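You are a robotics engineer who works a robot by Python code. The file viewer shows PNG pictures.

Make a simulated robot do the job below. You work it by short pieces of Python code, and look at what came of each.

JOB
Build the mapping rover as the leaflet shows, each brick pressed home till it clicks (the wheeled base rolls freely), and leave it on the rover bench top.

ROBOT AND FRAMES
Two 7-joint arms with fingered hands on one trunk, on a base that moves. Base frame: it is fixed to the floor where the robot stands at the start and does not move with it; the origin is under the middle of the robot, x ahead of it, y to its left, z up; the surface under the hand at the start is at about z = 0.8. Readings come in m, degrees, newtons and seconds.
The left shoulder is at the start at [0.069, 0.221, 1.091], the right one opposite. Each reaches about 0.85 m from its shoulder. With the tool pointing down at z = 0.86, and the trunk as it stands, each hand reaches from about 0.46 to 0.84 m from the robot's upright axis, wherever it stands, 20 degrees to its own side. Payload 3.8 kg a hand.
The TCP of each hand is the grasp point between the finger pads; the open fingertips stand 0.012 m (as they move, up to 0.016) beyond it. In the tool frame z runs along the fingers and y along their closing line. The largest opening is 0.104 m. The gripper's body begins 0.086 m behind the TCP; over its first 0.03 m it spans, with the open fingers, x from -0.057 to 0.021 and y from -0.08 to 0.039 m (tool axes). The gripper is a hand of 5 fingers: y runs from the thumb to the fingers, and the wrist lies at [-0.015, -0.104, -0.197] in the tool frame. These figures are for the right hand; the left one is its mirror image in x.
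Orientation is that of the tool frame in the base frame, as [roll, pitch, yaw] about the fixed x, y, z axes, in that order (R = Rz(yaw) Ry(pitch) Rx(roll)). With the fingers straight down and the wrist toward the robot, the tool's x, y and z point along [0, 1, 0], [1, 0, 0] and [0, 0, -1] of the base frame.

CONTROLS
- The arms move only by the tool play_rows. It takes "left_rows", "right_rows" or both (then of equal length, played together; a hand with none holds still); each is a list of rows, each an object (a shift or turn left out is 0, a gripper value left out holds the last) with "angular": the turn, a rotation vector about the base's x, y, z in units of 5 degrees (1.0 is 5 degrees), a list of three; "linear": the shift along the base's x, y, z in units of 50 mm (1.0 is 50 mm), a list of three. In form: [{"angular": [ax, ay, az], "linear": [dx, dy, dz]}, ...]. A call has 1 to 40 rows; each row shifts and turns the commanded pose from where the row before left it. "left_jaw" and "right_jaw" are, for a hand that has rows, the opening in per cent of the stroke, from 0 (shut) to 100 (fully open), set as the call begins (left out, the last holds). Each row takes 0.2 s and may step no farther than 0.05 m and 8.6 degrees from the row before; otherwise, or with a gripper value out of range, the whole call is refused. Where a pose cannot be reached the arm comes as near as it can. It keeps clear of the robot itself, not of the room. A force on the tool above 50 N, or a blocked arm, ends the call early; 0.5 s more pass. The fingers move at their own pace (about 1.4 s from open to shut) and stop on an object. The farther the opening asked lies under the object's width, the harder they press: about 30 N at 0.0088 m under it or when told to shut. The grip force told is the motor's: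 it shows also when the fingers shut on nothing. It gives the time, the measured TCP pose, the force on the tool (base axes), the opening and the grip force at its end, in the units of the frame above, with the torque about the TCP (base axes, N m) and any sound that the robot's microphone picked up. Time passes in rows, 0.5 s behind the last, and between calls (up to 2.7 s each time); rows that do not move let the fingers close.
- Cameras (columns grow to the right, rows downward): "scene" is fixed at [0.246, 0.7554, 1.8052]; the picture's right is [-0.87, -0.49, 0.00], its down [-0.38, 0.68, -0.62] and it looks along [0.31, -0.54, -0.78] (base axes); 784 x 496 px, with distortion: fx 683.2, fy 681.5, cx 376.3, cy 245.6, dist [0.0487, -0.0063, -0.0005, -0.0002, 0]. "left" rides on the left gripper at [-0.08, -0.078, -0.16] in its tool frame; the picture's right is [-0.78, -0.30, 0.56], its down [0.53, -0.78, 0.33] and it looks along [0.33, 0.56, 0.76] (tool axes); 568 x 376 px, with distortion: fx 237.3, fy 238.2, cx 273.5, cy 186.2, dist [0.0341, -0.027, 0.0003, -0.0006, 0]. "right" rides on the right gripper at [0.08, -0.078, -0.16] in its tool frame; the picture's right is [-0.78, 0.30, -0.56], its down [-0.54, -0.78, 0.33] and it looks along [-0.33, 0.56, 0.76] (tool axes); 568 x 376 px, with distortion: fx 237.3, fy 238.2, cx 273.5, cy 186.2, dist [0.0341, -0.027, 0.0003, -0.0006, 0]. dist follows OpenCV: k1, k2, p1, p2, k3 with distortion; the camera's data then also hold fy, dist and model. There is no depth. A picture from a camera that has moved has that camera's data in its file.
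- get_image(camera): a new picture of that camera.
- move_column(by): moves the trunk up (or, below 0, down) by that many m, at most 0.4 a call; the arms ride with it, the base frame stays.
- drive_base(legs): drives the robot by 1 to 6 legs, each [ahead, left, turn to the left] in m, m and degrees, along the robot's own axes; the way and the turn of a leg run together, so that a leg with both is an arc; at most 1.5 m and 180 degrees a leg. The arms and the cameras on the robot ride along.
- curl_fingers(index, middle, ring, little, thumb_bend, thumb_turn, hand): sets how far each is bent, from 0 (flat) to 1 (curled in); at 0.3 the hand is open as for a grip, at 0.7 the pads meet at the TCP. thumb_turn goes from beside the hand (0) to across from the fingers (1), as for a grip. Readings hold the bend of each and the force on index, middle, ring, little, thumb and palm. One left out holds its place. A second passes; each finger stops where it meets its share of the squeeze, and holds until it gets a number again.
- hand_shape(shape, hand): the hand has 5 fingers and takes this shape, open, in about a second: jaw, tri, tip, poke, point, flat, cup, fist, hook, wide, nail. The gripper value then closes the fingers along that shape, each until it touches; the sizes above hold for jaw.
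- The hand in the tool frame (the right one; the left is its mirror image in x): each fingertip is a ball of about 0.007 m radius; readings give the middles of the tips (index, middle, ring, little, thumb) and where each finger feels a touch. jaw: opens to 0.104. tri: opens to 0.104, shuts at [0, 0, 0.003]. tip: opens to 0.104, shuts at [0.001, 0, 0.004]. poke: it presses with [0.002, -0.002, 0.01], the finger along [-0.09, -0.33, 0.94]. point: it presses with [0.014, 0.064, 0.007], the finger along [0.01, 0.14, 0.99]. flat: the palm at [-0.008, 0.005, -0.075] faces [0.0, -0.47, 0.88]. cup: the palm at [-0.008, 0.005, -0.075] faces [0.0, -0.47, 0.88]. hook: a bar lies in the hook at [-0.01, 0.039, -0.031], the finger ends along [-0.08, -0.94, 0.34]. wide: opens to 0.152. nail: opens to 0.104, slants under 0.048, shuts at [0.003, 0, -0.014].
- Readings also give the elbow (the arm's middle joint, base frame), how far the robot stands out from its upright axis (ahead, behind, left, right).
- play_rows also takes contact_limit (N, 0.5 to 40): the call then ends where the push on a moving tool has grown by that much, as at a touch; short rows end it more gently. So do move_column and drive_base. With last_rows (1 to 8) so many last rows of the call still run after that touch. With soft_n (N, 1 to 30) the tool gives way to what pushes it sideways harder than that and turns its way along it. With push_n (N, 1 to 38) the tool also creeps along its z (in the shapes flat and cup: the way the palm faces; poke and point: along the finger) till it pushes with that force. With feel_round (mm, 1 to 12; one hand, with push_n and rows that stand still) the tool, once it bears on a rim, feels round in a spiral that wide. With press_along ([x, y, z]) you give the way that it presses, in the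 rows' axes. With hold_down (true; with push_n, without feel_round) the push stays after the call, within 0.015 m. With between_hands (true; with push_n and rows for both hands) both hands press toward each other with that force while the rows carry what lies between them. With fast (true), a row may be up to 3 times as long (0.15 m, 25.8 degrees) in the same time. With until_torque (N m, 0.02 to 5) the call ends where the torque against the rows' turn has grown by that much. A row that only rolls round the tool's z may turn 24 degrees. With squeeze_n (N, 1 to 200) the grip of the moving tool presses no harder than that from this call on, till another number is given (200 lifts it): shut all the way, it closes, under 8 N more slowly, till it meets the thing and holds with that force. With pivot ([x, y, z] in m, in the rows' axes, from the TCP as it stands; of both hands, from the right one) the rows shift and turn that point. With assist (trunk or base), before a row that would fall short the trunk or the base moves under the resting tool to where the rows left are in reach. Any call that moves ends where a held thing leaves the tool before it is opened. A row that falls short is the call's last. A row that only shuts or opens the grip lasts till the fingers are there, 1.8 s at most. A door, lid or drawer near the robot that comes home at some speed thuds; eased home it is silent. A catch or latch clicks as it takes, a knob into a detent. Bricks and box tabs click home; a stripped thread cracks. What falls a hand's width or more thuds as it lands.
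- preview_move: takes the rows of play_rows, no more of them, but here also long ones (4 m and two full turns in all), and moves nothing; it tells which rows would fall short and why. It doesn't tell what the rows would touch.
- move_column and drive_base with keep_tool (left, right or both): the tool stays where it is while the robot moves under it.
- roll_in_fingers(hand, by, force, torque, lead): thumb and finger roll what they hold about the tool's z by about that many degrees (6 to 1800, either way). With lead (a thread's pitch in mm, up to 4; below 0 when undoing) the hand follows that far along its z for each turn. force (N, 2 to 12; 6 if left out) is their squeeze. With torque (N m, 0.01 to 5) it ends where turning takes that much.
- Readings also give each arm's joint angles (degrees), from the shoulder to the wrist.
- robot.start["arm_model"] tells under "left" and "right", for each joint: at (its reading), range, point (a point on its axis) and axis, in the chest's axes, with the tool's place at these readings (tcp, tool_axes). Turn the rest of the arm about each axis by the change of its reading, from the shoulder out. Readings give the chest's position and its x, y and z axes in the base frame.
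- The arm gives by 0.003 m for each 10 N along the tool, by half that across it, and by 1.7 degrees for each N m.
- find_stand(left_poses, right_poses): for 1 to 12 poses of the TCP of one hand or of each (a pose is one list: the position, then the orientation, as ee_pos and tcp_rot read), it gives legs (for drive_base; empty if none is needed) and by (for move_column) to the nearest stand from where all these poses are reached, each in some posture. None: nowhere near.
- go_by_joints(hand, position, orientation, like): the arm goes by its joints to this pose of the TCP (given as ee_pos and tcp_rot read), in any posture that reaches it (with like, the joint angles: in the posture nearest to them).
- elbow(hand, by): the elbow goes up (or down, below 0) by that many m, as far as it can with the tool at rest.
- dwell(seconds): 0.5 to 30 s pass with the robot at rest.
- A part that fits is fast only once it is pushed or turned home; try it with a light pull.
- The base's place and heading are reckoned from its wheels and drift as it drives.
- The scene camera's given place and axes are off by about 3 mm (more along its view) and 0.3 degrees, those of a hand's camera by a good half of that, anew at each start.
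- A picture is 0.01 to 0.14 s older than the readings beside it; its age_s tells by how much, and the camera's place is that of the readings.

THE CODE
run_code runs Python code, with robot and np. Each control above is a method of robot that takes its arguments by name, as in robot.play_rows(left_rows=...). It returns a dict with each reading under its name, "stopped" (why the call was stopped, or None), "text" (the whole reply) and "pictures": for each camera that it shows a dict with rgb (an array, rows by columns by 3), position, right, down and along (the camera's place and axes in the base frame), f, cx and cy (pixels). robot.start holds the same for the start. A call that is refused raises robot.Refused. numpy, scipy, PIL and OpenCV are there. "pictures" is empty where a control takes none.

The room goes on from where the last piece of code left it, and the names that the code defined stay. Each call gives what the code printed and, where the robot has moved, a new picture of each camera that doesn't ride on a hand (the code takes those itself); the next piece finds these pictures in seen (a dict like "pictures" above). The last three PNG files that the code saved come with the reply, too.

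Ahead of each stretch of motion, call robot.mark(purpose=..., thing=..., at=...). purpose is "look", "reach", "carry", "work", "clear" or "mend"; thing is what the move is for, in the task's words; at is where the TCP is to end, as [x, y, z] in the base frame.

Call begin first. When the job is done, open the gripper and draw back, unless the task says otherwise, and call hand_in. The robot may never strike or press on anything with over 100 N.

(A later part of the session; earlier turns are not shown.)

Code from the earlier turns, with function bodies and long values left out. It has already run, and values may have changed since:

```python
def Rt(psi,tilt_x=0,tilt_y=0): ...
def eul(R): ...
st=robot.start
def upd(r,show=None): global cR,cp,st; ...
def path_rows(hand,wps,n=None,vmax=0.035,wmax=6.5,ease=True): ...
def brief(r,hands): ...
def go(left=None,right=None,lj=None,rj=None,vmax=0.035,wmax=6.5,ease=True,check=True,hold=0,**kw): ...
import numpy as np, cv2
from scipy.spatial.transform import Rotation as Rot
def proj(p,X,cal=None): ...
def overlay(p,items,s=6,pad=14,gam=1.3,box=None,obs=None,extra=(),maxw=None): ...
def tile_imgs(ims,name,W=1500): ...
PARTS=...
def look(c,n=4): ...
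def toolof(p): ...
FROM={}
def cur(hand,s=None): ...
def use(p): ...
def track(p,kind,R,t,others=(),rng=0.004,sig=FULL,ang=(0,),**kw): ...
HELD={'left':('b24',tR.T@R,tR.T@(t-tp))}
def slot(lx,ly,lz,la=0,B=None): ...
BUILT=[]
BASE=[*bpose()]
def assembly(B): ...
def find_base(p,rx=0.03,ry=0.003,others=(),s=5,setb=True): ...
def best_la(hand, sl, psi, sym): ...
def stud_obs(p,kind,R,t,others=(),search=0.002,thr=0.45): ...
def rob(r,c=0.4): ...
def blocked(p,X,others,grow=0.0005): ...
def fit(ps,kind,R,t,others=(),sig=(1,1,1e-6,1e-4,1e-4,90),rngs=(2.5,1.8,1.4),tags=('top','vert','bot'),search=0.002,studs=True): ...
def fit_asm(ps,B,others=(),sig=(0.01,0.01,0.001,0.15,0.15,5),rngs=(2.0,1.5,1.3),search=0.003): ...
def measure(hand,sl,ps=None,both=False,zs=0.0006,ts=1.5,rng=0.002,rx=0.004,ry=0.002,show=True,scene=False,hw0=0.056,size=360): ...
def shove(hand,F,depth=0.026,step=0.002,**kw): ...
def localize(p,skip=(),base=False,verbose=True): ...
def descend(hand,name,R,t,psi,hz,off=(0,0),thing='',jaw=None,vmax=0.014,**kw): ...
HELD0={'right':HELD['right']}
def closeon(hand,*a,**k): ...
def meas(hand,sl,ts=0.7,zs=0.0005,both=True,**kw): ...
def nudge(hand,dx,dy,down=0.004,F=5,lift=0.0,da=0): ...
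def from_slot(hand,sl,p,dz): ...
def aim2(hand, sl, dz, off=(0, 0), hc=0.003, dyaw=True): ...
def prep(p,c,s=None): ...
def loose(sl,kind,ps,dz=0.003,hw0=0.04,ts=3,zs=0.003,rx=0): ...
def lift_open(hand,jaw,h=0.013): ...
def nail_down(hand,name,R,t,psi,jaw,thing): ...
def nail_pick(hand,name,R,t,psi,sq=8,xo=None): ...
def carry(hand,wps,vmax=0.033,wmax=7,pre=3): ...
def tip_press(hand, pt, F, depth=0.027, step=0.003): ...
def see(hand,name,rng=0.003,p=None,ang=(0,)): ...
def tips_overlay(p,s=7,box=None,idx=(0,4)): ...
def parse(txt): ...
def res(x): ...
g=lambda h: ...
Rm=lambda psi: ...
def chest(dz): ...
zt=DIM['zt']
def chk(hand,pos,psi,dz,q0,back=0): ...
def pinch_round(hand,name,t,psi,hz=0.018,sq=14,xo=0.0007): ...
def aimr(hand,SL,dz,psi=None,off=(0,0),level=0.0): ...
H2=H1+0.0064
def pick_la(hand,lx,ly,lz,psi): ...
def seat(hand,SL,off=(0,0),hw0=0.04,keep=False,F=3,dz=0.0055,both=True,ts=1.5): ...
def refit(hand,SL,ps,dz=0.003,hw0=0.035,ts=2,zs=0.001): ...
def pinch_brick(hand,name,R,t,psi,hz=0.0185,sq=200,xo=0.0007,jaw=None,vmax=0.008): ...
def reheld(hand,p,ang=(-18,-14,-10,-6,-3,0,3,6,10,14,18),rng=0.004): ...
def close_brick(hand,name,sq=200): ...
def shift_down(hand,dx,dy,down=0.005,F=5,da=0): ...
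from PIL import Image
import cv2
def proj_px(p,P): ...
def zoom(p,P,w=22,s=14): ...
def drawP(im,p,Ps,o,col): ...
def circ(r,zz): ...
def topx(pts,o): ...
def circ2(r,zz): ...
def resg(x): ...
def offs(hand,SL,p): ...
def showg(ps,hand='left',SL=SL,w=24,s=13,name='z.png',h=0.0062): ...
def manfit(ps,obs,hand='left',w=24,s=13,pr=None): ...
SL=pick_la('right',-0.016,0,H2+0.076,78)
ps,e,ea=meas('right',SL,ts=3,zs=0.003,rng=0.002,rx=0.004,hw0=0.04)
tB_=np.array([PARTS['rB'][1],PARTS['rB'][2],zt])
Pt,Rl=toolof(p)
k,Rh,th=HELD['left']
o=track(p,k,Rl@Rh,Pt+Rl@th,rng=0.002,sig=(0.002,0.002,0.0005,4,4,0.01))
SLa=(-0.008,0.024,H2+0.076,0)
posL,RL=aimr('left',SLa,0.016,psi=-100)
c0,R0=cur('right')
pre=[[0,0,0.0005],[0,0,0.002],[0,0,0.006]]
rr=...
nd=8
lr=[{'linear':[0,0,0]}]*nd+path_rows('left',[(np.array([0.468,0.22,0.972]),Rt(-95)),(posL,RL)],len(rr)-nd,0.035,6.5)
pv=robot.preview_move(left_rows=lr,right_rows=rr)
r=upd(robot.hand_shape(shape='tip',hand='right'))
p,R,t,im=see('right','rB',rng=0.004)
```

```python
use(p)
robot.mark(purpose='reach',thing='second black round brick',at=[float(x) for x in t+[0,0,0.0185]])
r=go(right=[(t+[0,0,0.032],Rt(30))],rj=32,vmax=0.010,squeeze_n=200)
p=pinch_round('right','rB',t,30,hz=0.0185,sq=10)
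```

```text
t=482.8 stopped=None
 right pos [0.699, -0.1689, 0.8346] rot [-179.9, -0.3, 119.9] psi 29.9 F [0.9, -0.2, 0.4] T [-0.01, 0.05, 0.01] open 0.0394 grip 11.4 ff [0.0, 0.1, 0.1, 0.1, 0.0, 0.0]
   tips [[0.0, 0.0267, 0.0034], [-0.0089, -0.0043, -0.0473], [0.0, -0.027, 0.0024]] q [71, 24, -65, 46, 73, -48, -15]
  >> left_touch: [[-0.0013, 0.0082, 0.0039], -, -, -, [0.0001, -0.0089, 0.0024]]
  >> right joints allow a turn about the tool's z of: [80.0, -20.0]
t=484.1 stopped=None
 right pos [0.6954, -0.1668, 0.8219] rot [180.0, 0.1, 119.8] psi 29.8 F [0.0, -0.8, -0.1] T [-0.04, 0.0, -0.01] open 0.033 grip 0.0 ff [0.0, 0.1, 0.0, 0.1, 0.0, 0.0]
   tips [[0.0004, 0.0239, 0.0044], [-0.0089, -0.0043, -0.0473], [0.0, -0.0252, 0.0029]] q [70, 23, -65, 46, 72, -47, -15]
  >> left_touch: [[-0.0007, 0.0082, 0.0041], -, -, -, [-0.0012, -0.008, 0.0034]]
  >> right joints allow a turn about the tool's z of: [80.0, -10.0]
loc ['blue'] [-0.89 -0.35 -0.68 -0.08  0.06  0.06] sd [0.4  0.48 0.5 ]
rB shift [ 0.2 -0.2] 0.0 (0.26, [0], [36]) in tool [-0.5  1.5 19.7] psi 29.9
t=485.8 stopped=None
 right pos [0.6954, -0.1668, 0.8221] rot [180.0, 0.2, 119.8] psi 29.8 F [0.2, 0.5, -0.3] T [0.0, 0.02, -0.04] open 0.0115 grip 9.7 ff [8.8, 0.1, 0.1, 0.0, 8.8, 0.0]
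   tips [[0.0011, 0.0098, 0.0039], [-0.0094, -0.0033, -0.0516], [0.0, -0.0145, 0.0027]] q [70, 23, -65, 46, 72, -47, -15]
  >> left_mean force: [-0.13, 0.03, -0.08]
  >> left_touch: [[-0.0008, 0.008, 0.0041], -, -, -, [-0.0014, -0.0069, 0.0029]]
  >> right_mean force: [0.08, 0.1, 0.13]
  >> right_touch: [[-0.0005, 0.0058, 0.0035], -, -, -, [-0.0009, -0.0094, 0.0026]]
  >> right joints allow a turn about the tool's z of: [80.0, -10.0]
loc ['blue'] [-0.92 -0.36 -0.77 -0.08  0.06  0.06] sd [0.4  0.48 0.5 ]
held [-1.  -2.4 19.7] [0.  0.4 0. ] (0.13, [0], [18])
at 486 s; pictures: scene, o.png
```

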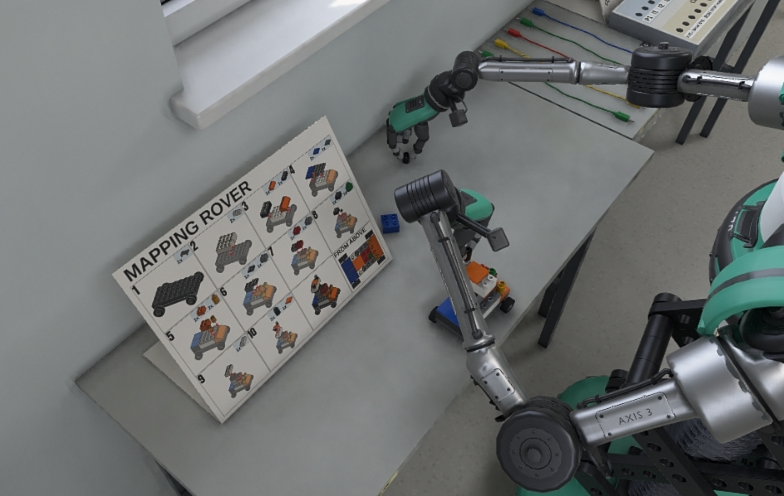

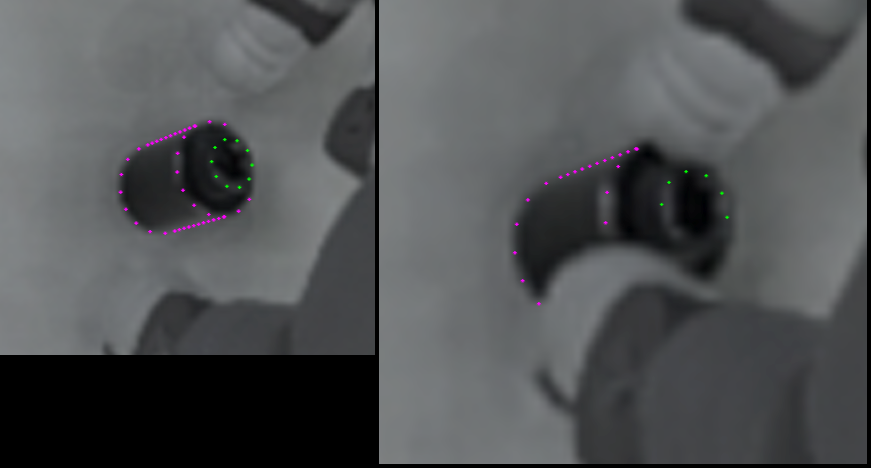

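```python
c0,R0=cur('right')
W=np.array([0.44,-0.07,0.955])
robot.mark(purpose='carry',thing='second black round brick',at=[float(x) for x in W])
r=go(right=[(c0+[-0.004,0.001,0.03],Rt(30)),(np.array([0.58,-0.125,0.925]),Rt(46)),(W,Rt(67))],vmax=0.033)
SL=SLa
ps=[look('left'),look('right')]
for q in ps: localize(q,verbose=False)
find_base(ps[0],0.006,0.002)
ps,e,ea=meas('left',SL,ts=3,zs=0.0008,rng=0.0015,rx=0.001,hw0=0.04)
```

```text
t=488.9 stopped=None
 right pos [0.4383, -0.0703, 0.9548] rot [-179.8, 0.0, 157.2] psi 67.2 F [-0.2, 1.0, 0.4] T [-0.04, 0.0, -0.01] open 0.0114 grip 9.9 ff [8.5, 0.0, 0.0, 0.0, 8.6, 0.0]
   tips [[0.0011, 0.0098, 0.0039], [-0.008, -0.0016, -0.0596], [0.0, -0.0145, 0.0027]] q [69, 53, -65, 117, 82, -64, -8]
  >> left_touch: [[-0.0013, 0.0086, 0.0038], -, -, -, [-0.0008, -0.0072, 0.0029]]
  >> right_touch: [[-0.0004, 0.0064, 0.0034], -, -, -, [-0.0013, -0.0096, 0.0037]]
  >> right joints allow a turn about the tool's z of: [160.0, -170.0]
localize: nothing
localize: nothing
left base [417.8 108.1 802.9] [  -0.14    0.41 -102.07] (0.12, 8, 473) moved [1.1 1.  0.4]
localize: nothing
localize: nothing
held in tool [-1.97 -0.32 18.43] obs [(1, 19), (0, 19)] | base [[417.9, 108.1, 802.6], [417.3, 108.2, 803.0]] [  -0.1     0.5  -101.95]
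OFF (rover axes, mm) [-2.6   0.76 15.56] deg [ 0.15  2.99 -0.  ] sd [0.32 0.23 0.28 1.07 1.48 0.1 ]
at 489 s; pictures: scene, a.png
```

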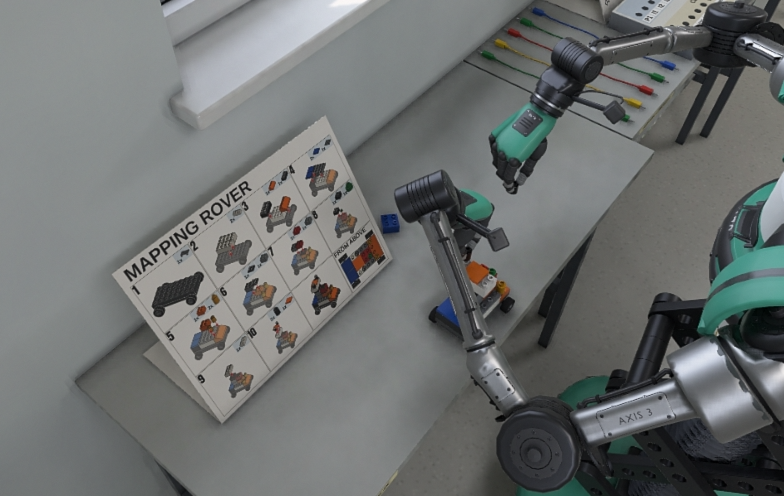

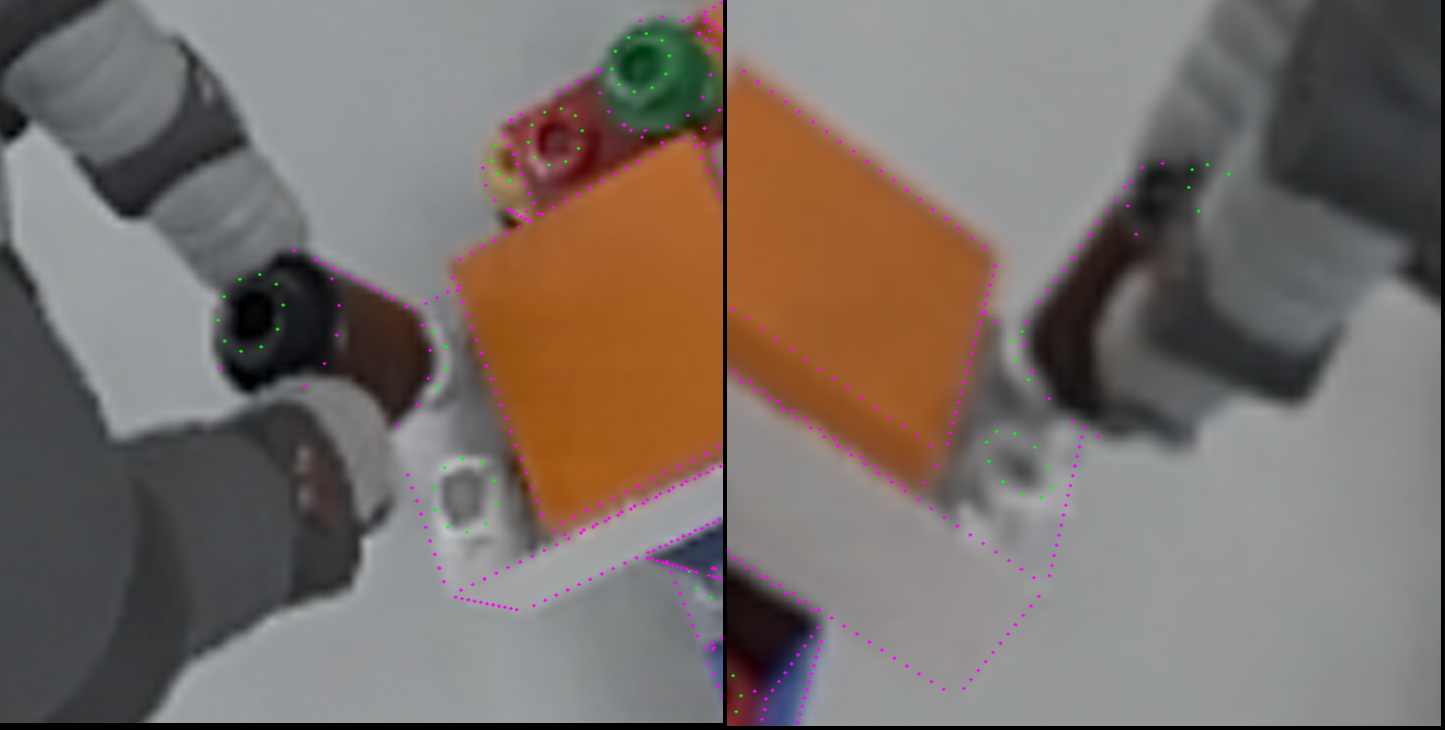

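```python
use(ps[0])
pos,Rr=aimr('left',SL,0.0092,off=(-0.0005,0.0004),level=0.6)
robot.mark(purpose='carry',thing='black round brick',at=[float(x) for x in pos-[0,0,0.007]])
r=go(left=[(pos,Rr)],vmax=0.003,wmax=2)
ps,e,ea=meas('left',SL,ts=3,zs=0.0008,rng=0,rx=0.001,hw0=0.04)
```

```text
t=490.1 stopped=None
 left pos [0.4455, 0.1114, 0.9642] rot [177.9, 0.4, -9.9] psi -99.9 F [-0.3, 1.1, -0.8] T [0.04, 0.0, 0.03] open 0.0116 grip 8.0 ff [7.2, 0.1, 0.0, 0.1, 7.3, 0.0]
   tips [[-0.0017, 0.0136, 0.0042], [0.0082, -0.0023, -0.0575], [0.0, -0.0136, 0.0033]] q [48, 35, -31, 101, 88, -97, -52]
  >> left_touch: [[-0.0008, 0.008, 0.0043], -, -, -, [-0.0009, -0.0069, 0.0031]]
  >> right_touch: [[0.0, 0.0059, 0.0039], -, -, -, [-0.0003, -0.01, 0.0023]]
  >> left joints allow a turn about the tool's z of: [130.0, -120.0]
localize: nothing
localize: nothing
held in tool [-1.98 -0.39 18.66] obs [(1, 21), (0, 20)] | base [[418.6, 108.8, 801.7], [418.3, 107.6, 803.2]] [   0.03    0.43 -102.14]
OFF (rover axes, mm) [-0.89 -0.39  8.34] deg [-0.49  2.11  0.  ] sd [0.31 0.24 0.29 1.08 1.06 0.1 ]
at 490 s; pictures: scene, a.png
```

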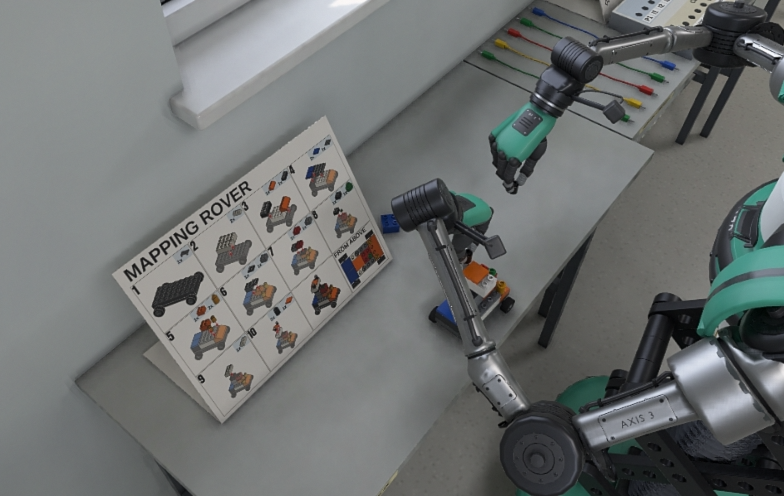

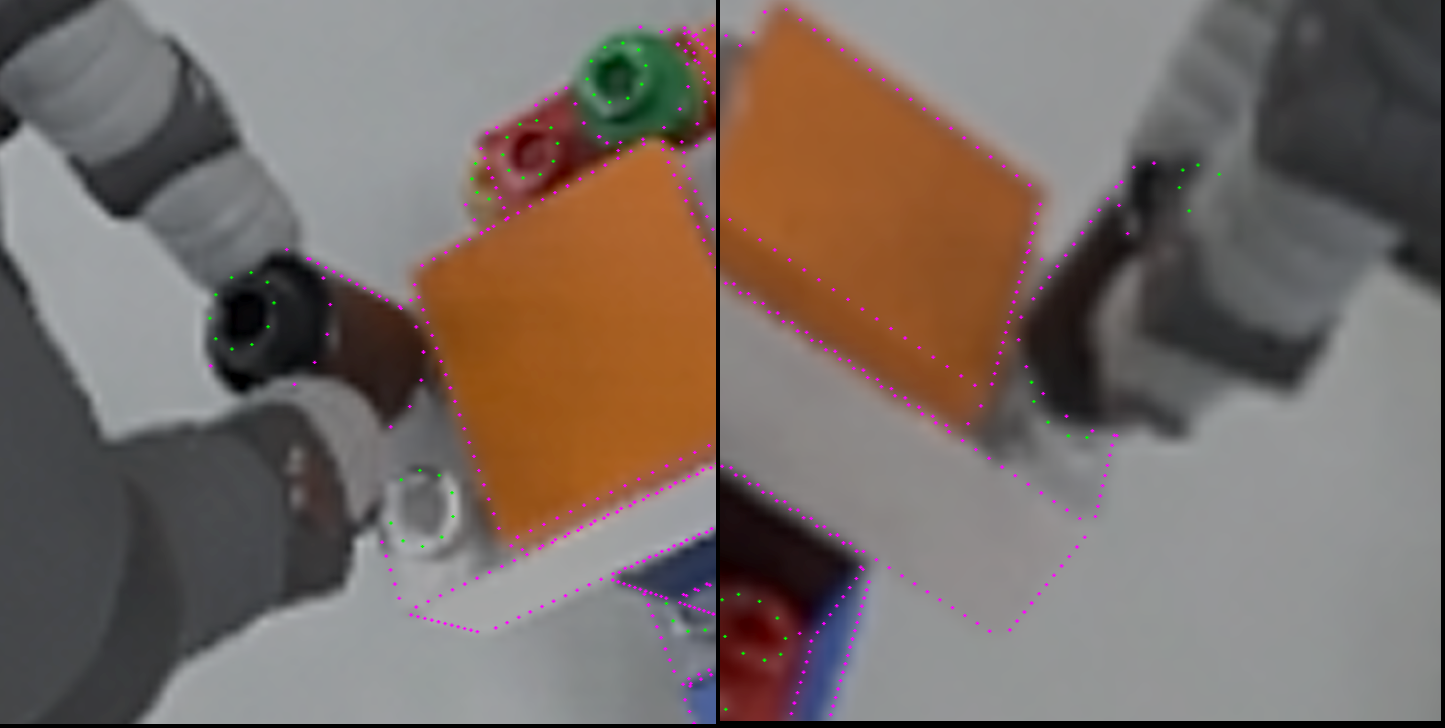

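```python
r=shift_down('left',0.0008,0.0007,down=0.007,F=2.5)
ps,e,ea=meas('left',SL,ts=3,zs=0.0008,rng=0,rx=0.002,hw0=0.04)
```

```text
t=492.5 stopped=stopped in row 9 (left hand): the force on the tool changed by as much as was asked; the commanded pose now lies on the row's line, as far along as the tool got
 left pos [0.4467, 0.1108, 0.9598] rot [177.9, 0.5, -9.9] psi -99.9 F [-0.4, -0.5, 0.0] T [0.0, 0.01, 0.02] open 0.0117 grip 7.9 ff [7.5, 0.0, 0.0, 0.0, 7.5, 0.1]
   tips [[-0.0017, 0.0136, 0.0042], [0.0082, -0.0023, -0.0575], [0.0, -0.0136, 0.0033]] q [48, 34, -31, 101, 88, -97, -52]
  >> left_touch: [[-0.0016, 0.0078, 0.0048], -, -, -, [0.0002, -0.0065, 0.0021]]
  >> right_touch: [[0.0007, 0.0063, 0.0042], -, -, -, [-0.0011, -0.0089, 0.0035]]
  >> left joints allow a turn about the tool's z of: [130.0, -120.0]
  >> stopped in row 9 (left hand): the force on the tool changed by as much as was asked; the commanded pose now lies on the row's line, as far along as the tool got
localize: nothing
localize: nothing
held in tool [-2.28 -0.54 18.18] obs [(1, 22), (0, 20)] | base [[419.4, 108.7, 801.9], [418.1, 107.3, 802.9]] [   0.      0.44 -101.9 ]
OFF (rover axes, mm) [-0.01  1.07  4.9 ] deg [-2.4   2.25  0.  ] sd [0.3  0.25 0.27 1.14 1.28 0.1 ]
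at 493 s; pictures: scene, a.png
```

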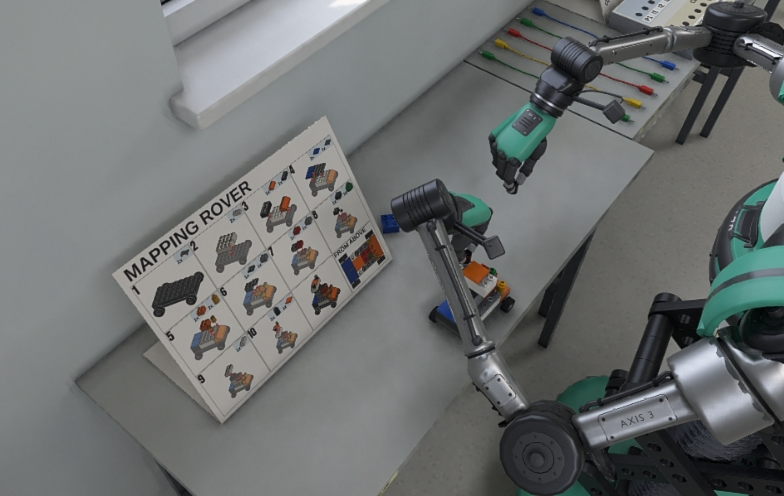

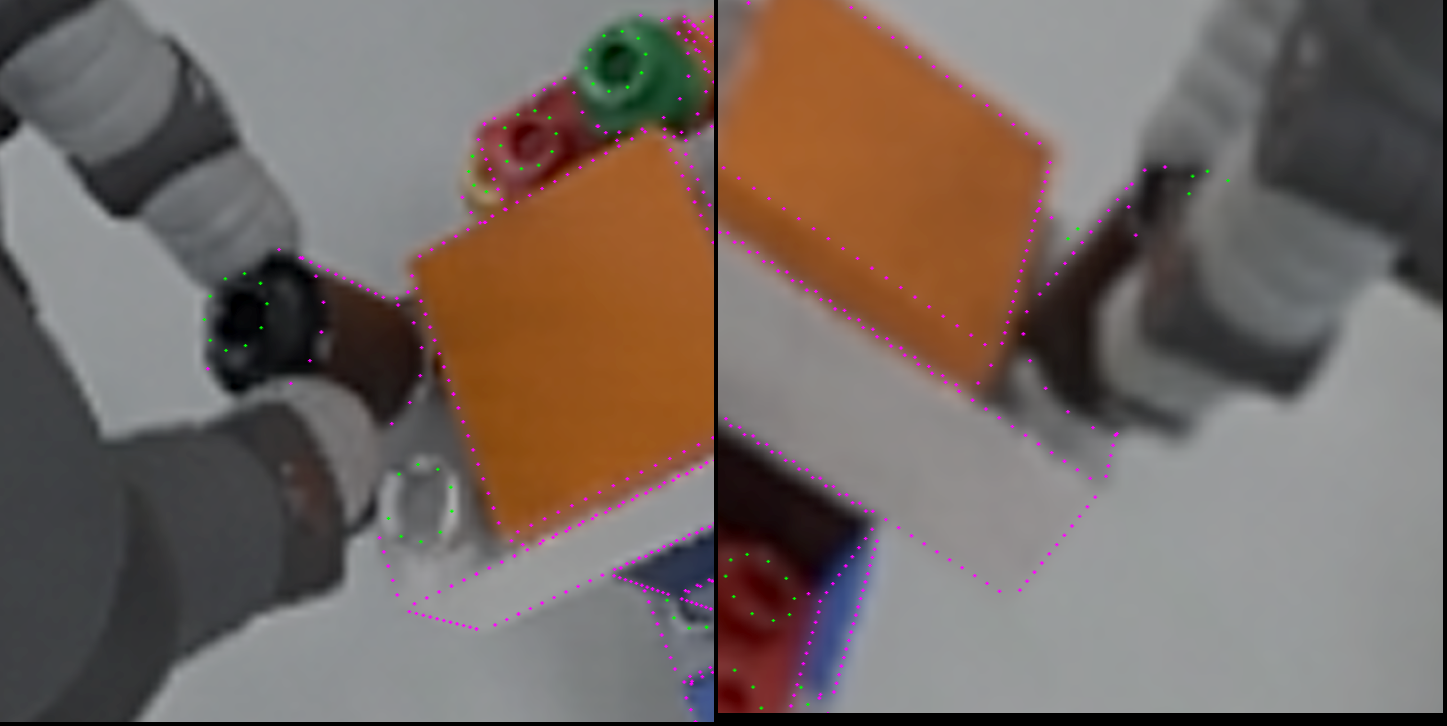

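```python
r=shift_down('left',0.0,-0.0011,down=0.005,F=3)
ps,e,ea=meas('left',SL,ts=3,zs=0.0008,rng=0,rx=0.002,hw0=0.04)
```

```text
t=494.5 stopped=stopped in row 7 (left hand): the force on the tool changed by as much as was asked; the commanded pose now lies on the row's line, as far along as the tool got
 left pos [0.4453, 0.1099, 0.958] rot [177.9, 0.4, -9.9] psi -99.9 F [1.6, 0.0, 2.0] T [0.01, -0.02, 0.01] open 0.0115 grip 8.6 ff [7.5, 0.0, 0.0, 0.1, 7.6, 0.0]
   tips [[-0.0017, 0.0136, 0.0042], [0.0082, -0.0023, -0.0575], [0.0, -0.0136, 0.0033]] q [48, 35, -31, 101, 88, -97, -53]
  >> left_touch: [[-0.0017, 0.0082, 0.0038], -, -, -, [-0.0005, -0.0074, 0.0032]]
  >> right_touch: [[0.0009, 0.0061, 0.0043], -, -, -, [-0.0006, -0.009, 0.0025]]
  >> left joints allow a turn about the tool's z of: [130.0, -120.0]
  >> stopped in row 7 (left hand): the force on the tool changed by as much as was asked; the commanded pose now lies on the row's line, as far along as the tool got
localize: nothing
localize: nothing
held in tool [-1.81 -0.3  17.93] obs [(0, 21), (0, 18)] | base [[417.8, 107.4, 802.2], [417.8, 106.7, 803.1]] [   0.08    0.44 -101.8 ]
OFF (rover axes, mm) [0.02 0.4  2.72] deg [ 0.73 -0.07  0.  ] sd [0.35 0.25 0.3  1.13 1.63 0.1 ]
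at 495 s; pictures: scene, a.png
```

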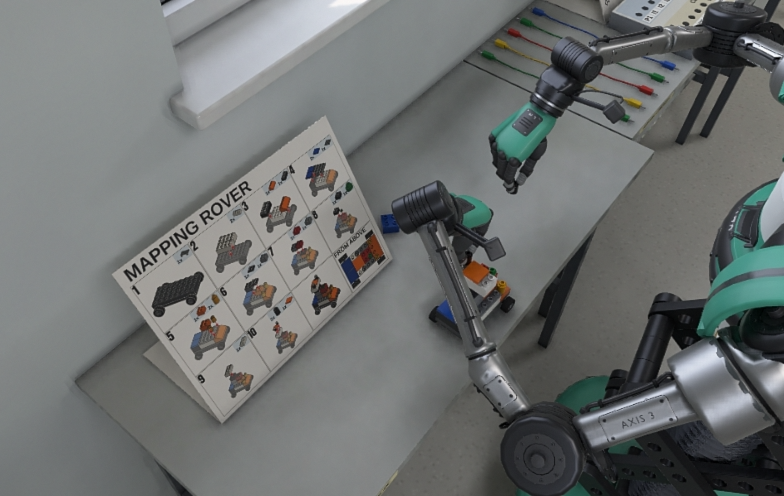

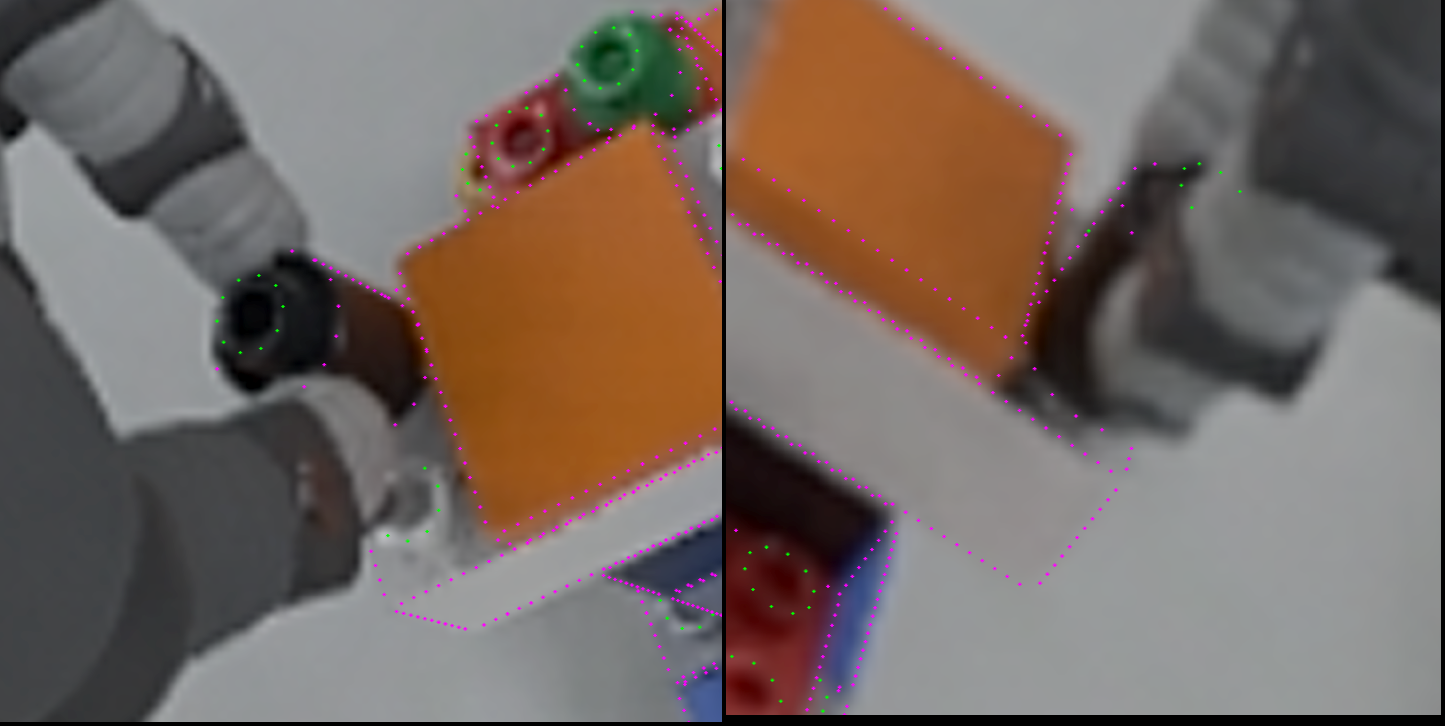

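```python
robot.mark(purpose='work',thing='black round brick',at=[0.4453,0.110,0.954])
r=shove('left',10,depth=0.014,step=0.002,squeeze_n=16,left_jaw=0)
ps,e,ea=meas('left',SL,ts=3,zs=0.002,rng=0.001,rx=0.003,hw0=0.04)
```

```text
t=496.6 stopped=stopped in row 7 (left hand): the force on the tool changed by as much as was asked; the commanded pose now lies on the row's line, as far along as the tool got
 left pos [0.4444, 0.1113, 0.9507] rot [177.9, 0.4, -9.9] psi -99.9 F [-1.5, 0.9, 2.4] T [-0.02, -0.01, 0.01] open 0.0089 grip 16.1 ff [18.8, 0.0, 0.0, 0.0, 18.2, 0.0]
   tips [[-0.0016, 0.01, 0.0034], [0.0082, -0.0023, -0.0575], [0.01, -0.0119, 0.0014]] q [47, 35, -31, 101, 88, -96, -53]
  >> left_touch: [[0.0006, 0.0062, 0.003], -, -, -, [0.0088, -0.0081, 0.0023]]
  >> right_touch: [[0.0003, 0.0054, 0.0044], -, -, -, [0.001, -0.0099, 0.0037]]
  >> left joints allow a turn about the tool's z of: [130.0, -120.0]
  >> heard: click, pop, pop
  >> stopped in row 7 (left hand): the force on the tool changed by as much as was asked; the commanded pose now lies on the row's line, as far along as the tool got
localize: nothing
localize: nothing
held in tool [-1.07 -3.28 19.16] obs [(0, 14), (0, 4)] | base [[419.1, 107.7, 803.2], [417.3, 107.1, 803.5]] [  -0.32    0.22 -101.79]
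OFF (rover axes, mm) [-2.8  -0.9  -3.91] deg [-0.02  0.95  0.  ] sd [0.71 0.8  0.81 2.42 2.29 0.17]
at 497 s; pictures: scene, a.png
```

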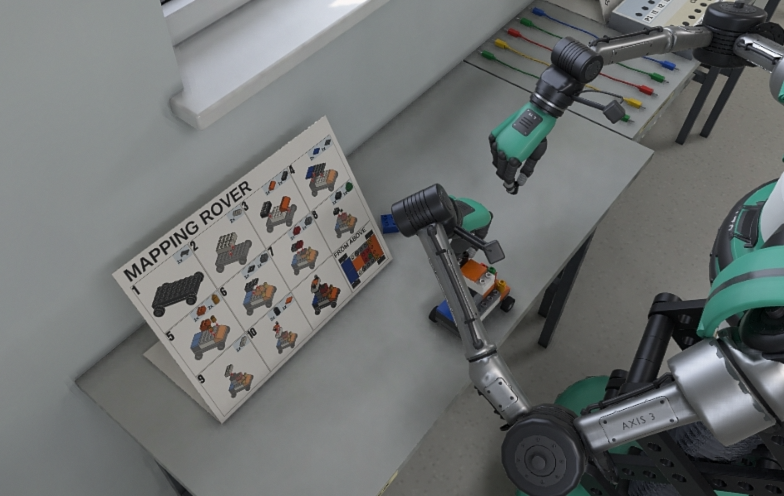

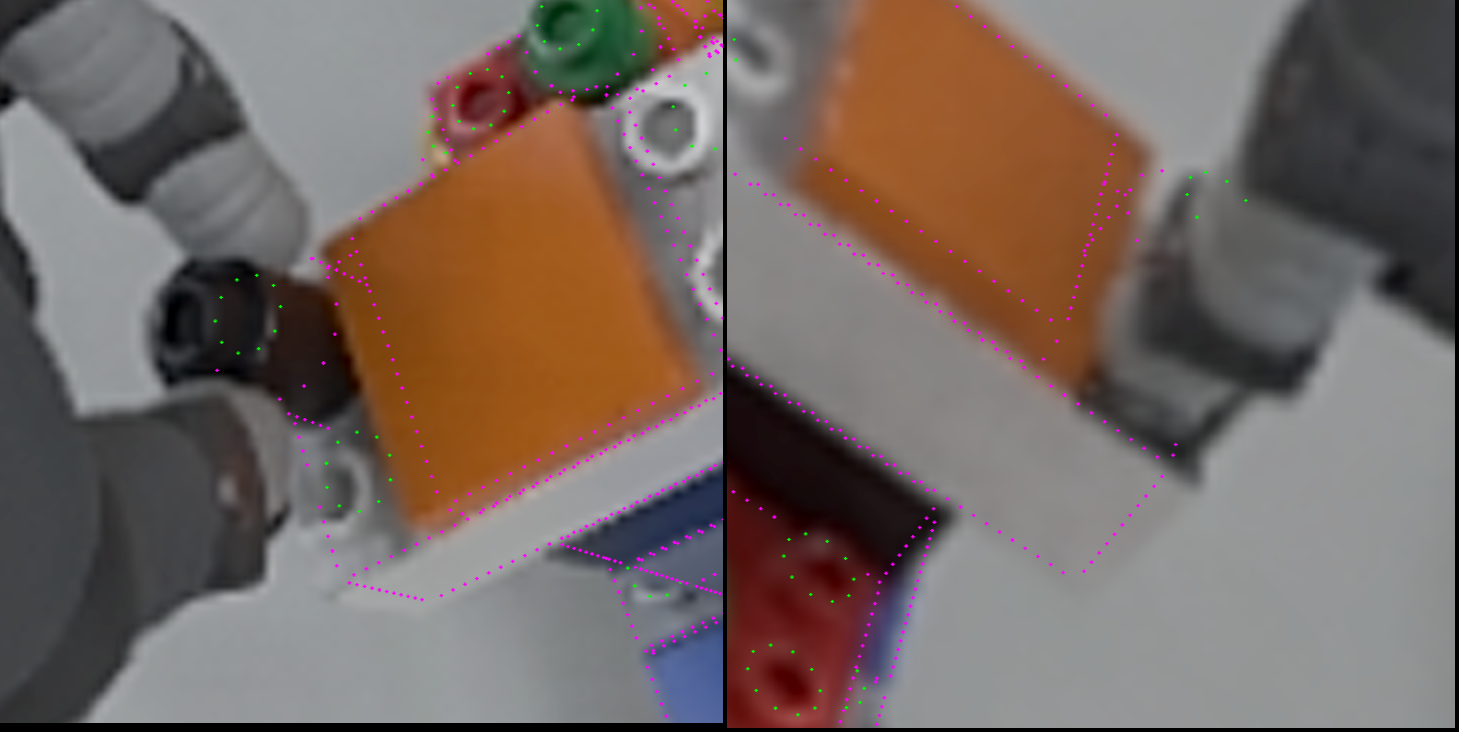

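```python
pl,pr=ps
sc=look('scene') if True else None
def cropz(p,P,w,h,s,gam=0.7):
    uv=np.array(proj(p,np.array([P]))).reshape(-1)[:2]
    x0,y0=max(int(round(uv[0]))-w,0),max(int(round(uv[1]))-h,0)
    im=p['rgb'][y0:y0+2*h,x0:x0+2*w]
    im=cv2.resize(im,None,fx=s,fy=s,interpolation=cv2.INTER_CUBIC)
    return (255*(im/255.)**gam).astype(np.uint8),(x0,y0,s)
Pm=slot(-0.016,0,0.095,0,BASE)[1]
Image.fromarray(cropz(pl,Pm,75,65,9)[0]).save('zl.png')
Image.fromarray(cropz(pr,Pm,70,60,10)[0]).save('zr.png')
Image.fromarray(cropz(sc,Pm,55,50,11)[0]).save('zs.png')
```

```text
at 497 s; pictures: zl.png, zr.png, zs.png
```

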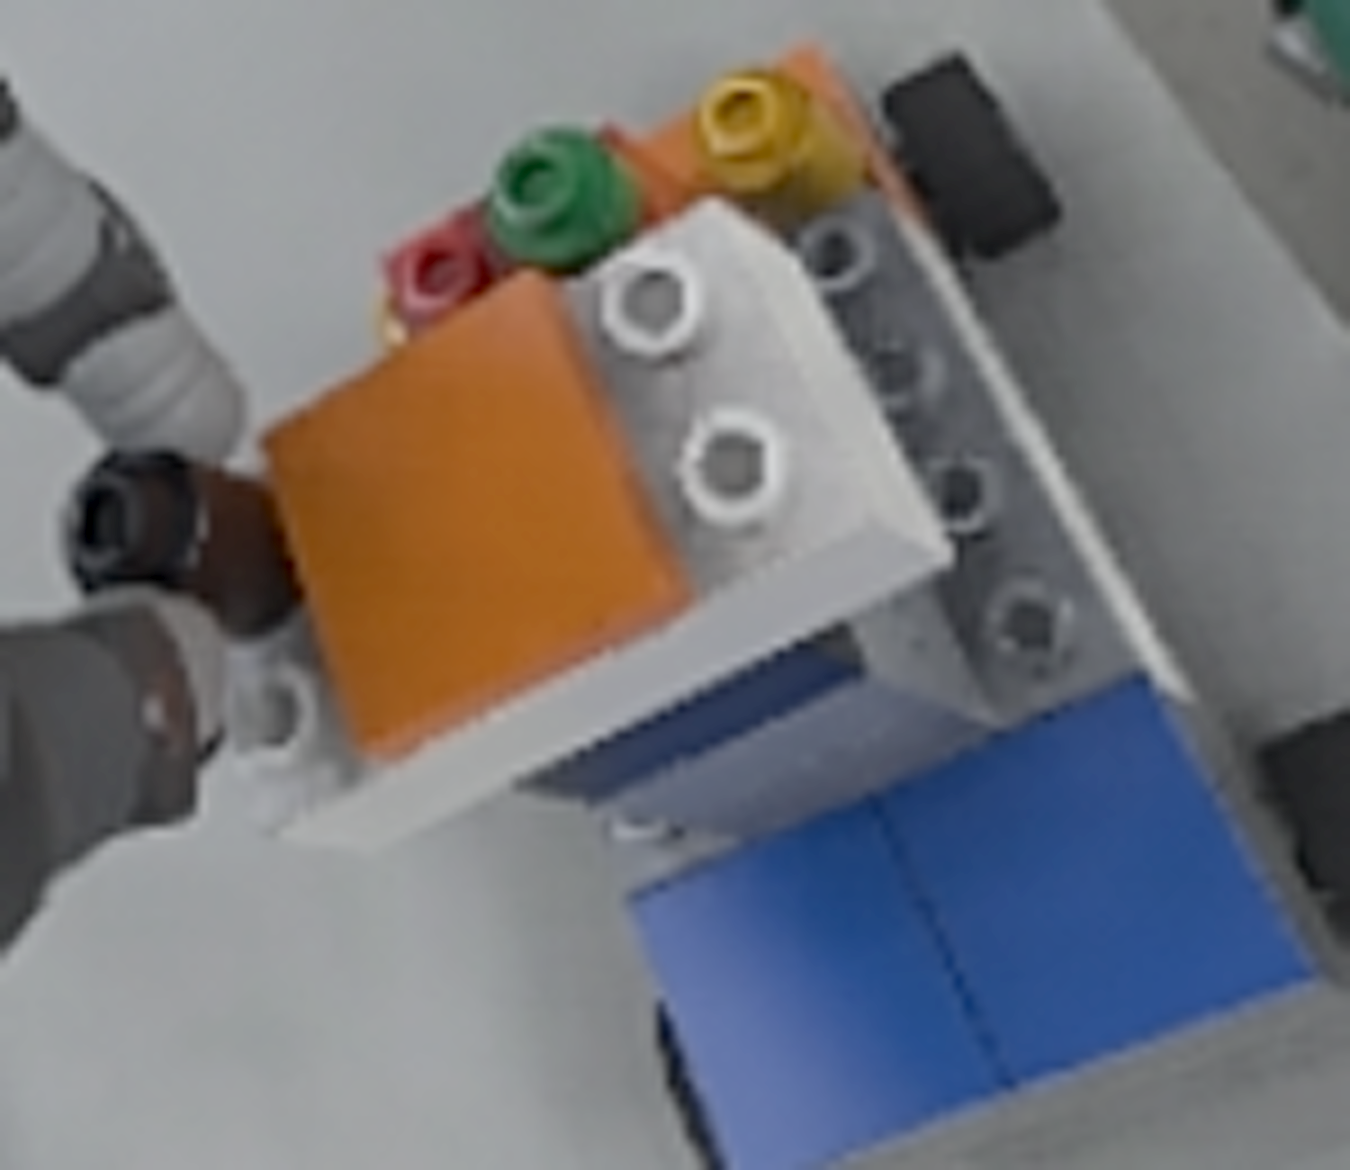

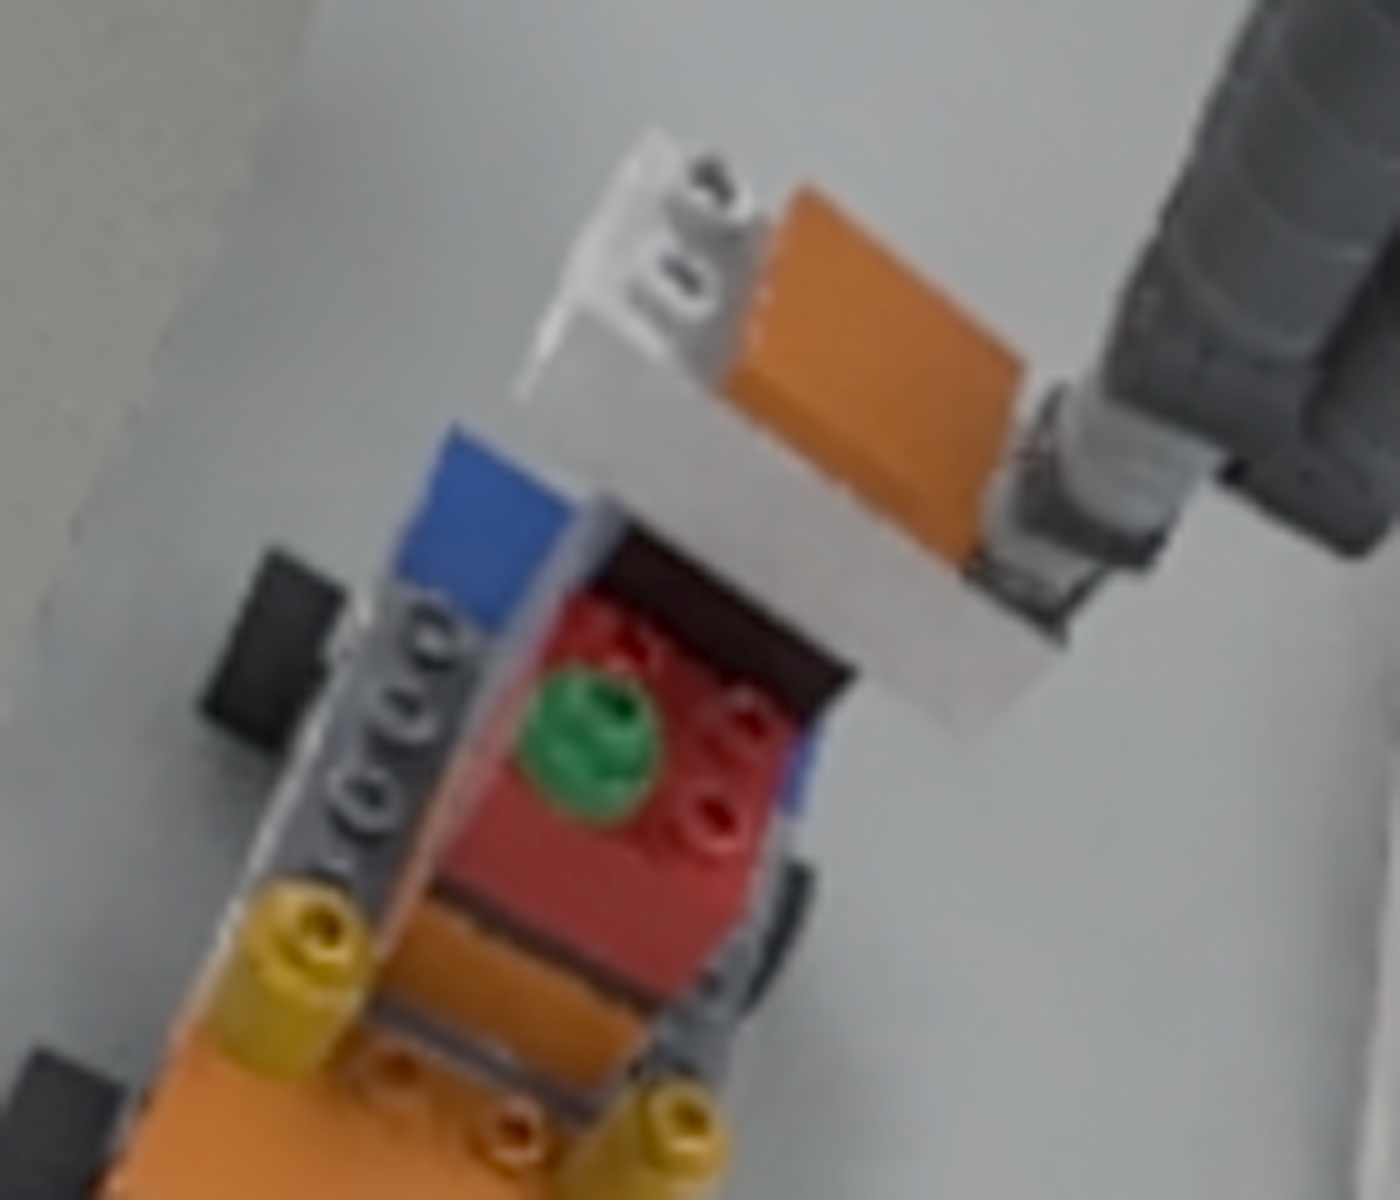

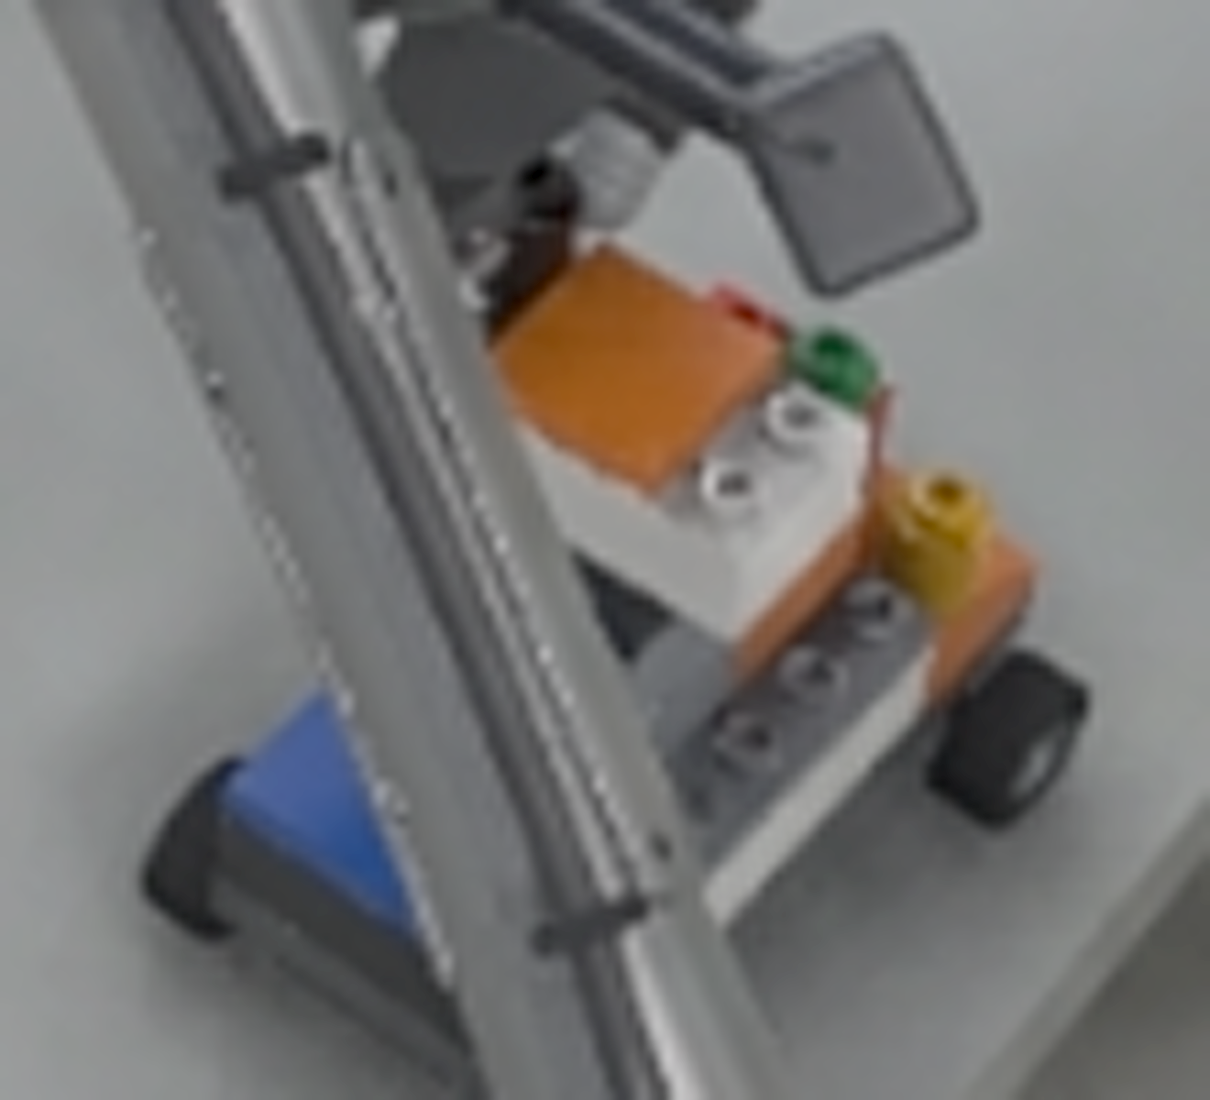

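```python
asm0=assembly
mast=['GB','GA','K22','W2','tO']
def sub(names,base=False):
    def f(B): return ([('base',B[0],B[1])] if base else [])+[(k,*slot(lx,ly,lz,la,B)) for n,k,lx,ly,lz,la in BUILT if n in names]
    return f
low=[b[0] for b in BUILT if b[0] not in mast]
def lean(B,z0,ang,ly0=0.016):
    Rr=Rot.from_rotvec([np.radians(-ang),0,0]).as_matrix(); c=np.array([0,ly0,z0])
    return [B[0]@Rr, B[1]+B[0]@(c-Rr@c)]
res_={}
ims=[]
try:
    for p in (pl,pr):
        Bt=lean(BASE,0.076,4)
        assembly=sub(low,True)
        Bl,q=fit_asm(p,[BASE[0].copy(),BASE[1].copy()],others=sub(mast)(Bt))
        assembly=sub(['W2','tO'])
        best=None
        for z0,an in [(0.0576,3),(0.076,4),(0.0956,5),(0.0956,7),(0.1146,7)]:
            Bt=lean(Bl,z0,an)
            Bt2,q2=fit_asm(p,Bt,others=(),sig=(0.02,0.02,0.02,8,8,5),rngs=(3,2,1.5,1.3))
            Rrel=Bl[0].T@Bt2[0]; c=Bl[0].T@(slot(-0.016,0,0.1146,0,Bt2)[1]-slot(-0.016,0,0.1146,0,Bl)[1])
            print(p['cam'],q,q2,'W2 bottom shift',np.round(c*1000,1),'rot',np.round(Rot.from_matrix(Rrel).as_rotvec(degrees=True),1))
            if best is None or q2[2]+20*q2[1]>best[0]: best=(q2[2]+20*q2[1],Bt2)
        res_[p['cam']]=(Bl,best[1])
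        ims.append(overlay(p,sub(low,True)(Bl)+sub(['W2','tO'])(best[1])+sub(['GB','GA','K22'])(Bl),s=7,pad=4))
finally:
    assembly=asm0
tile_imgs(ims,'a.png')
```

```text
left (0.13, 4, 320) (0.07, 2, 132) W2 bottom shift [-0.5  2.3  2. ] rot [-2.7 -0.2  0.3]
left (0.13, 4, 320) (0.07, 2, 132) W2 bottom shift [-0.6  2.3  2.1] rot [-2.7 -0.1  0.3]
left (0.13, 4, 320) (0.07, 2, 132) W2 bottom shift [-0.6  2.3  2. ] rot [-2.7 -0.   0.3]
left (0.13, 4, 320) (0.07, 2, 132) W2 bottom shift [-0.6  2.3  2. ] rot [-2.7 -0.1  0.2]
left (0.13, 4, 320) (0.07, 2, 132) W2 bottom shift [-0.6  2.3  2. ] rot [-2.7 -0.1  0.3]
right (0.12, 9, 367) (0.06, 2, 101) W2 bottom shift [0.7 2.3 2. ] rot [-3.2 -0.1  0.4]
right (0.12, 9, 367) (0.06, 2, 101) W2 bottom shift [0.7 2.3 2. ] rot [-3.2 -0.1  0.4]
right (0.12, 9, 367) (0.06, 2, 101) W2 bottom shift [0.7 2.3 2. ] rot [-3.2 -0.1  0.4]
right (0.12, 9, 367) (0.06, 2, 101) W2 bottom shift [0.8 2.3 2. ] rot [-3.2 -0.1  0.4]
right (0.12, 9, 367) (0.07, 2, 101) W2 bottom shift [0.8 2.3 2.1] rot [-3.3 -0.1  0.4]
at 497 s; pictures: a.png
```

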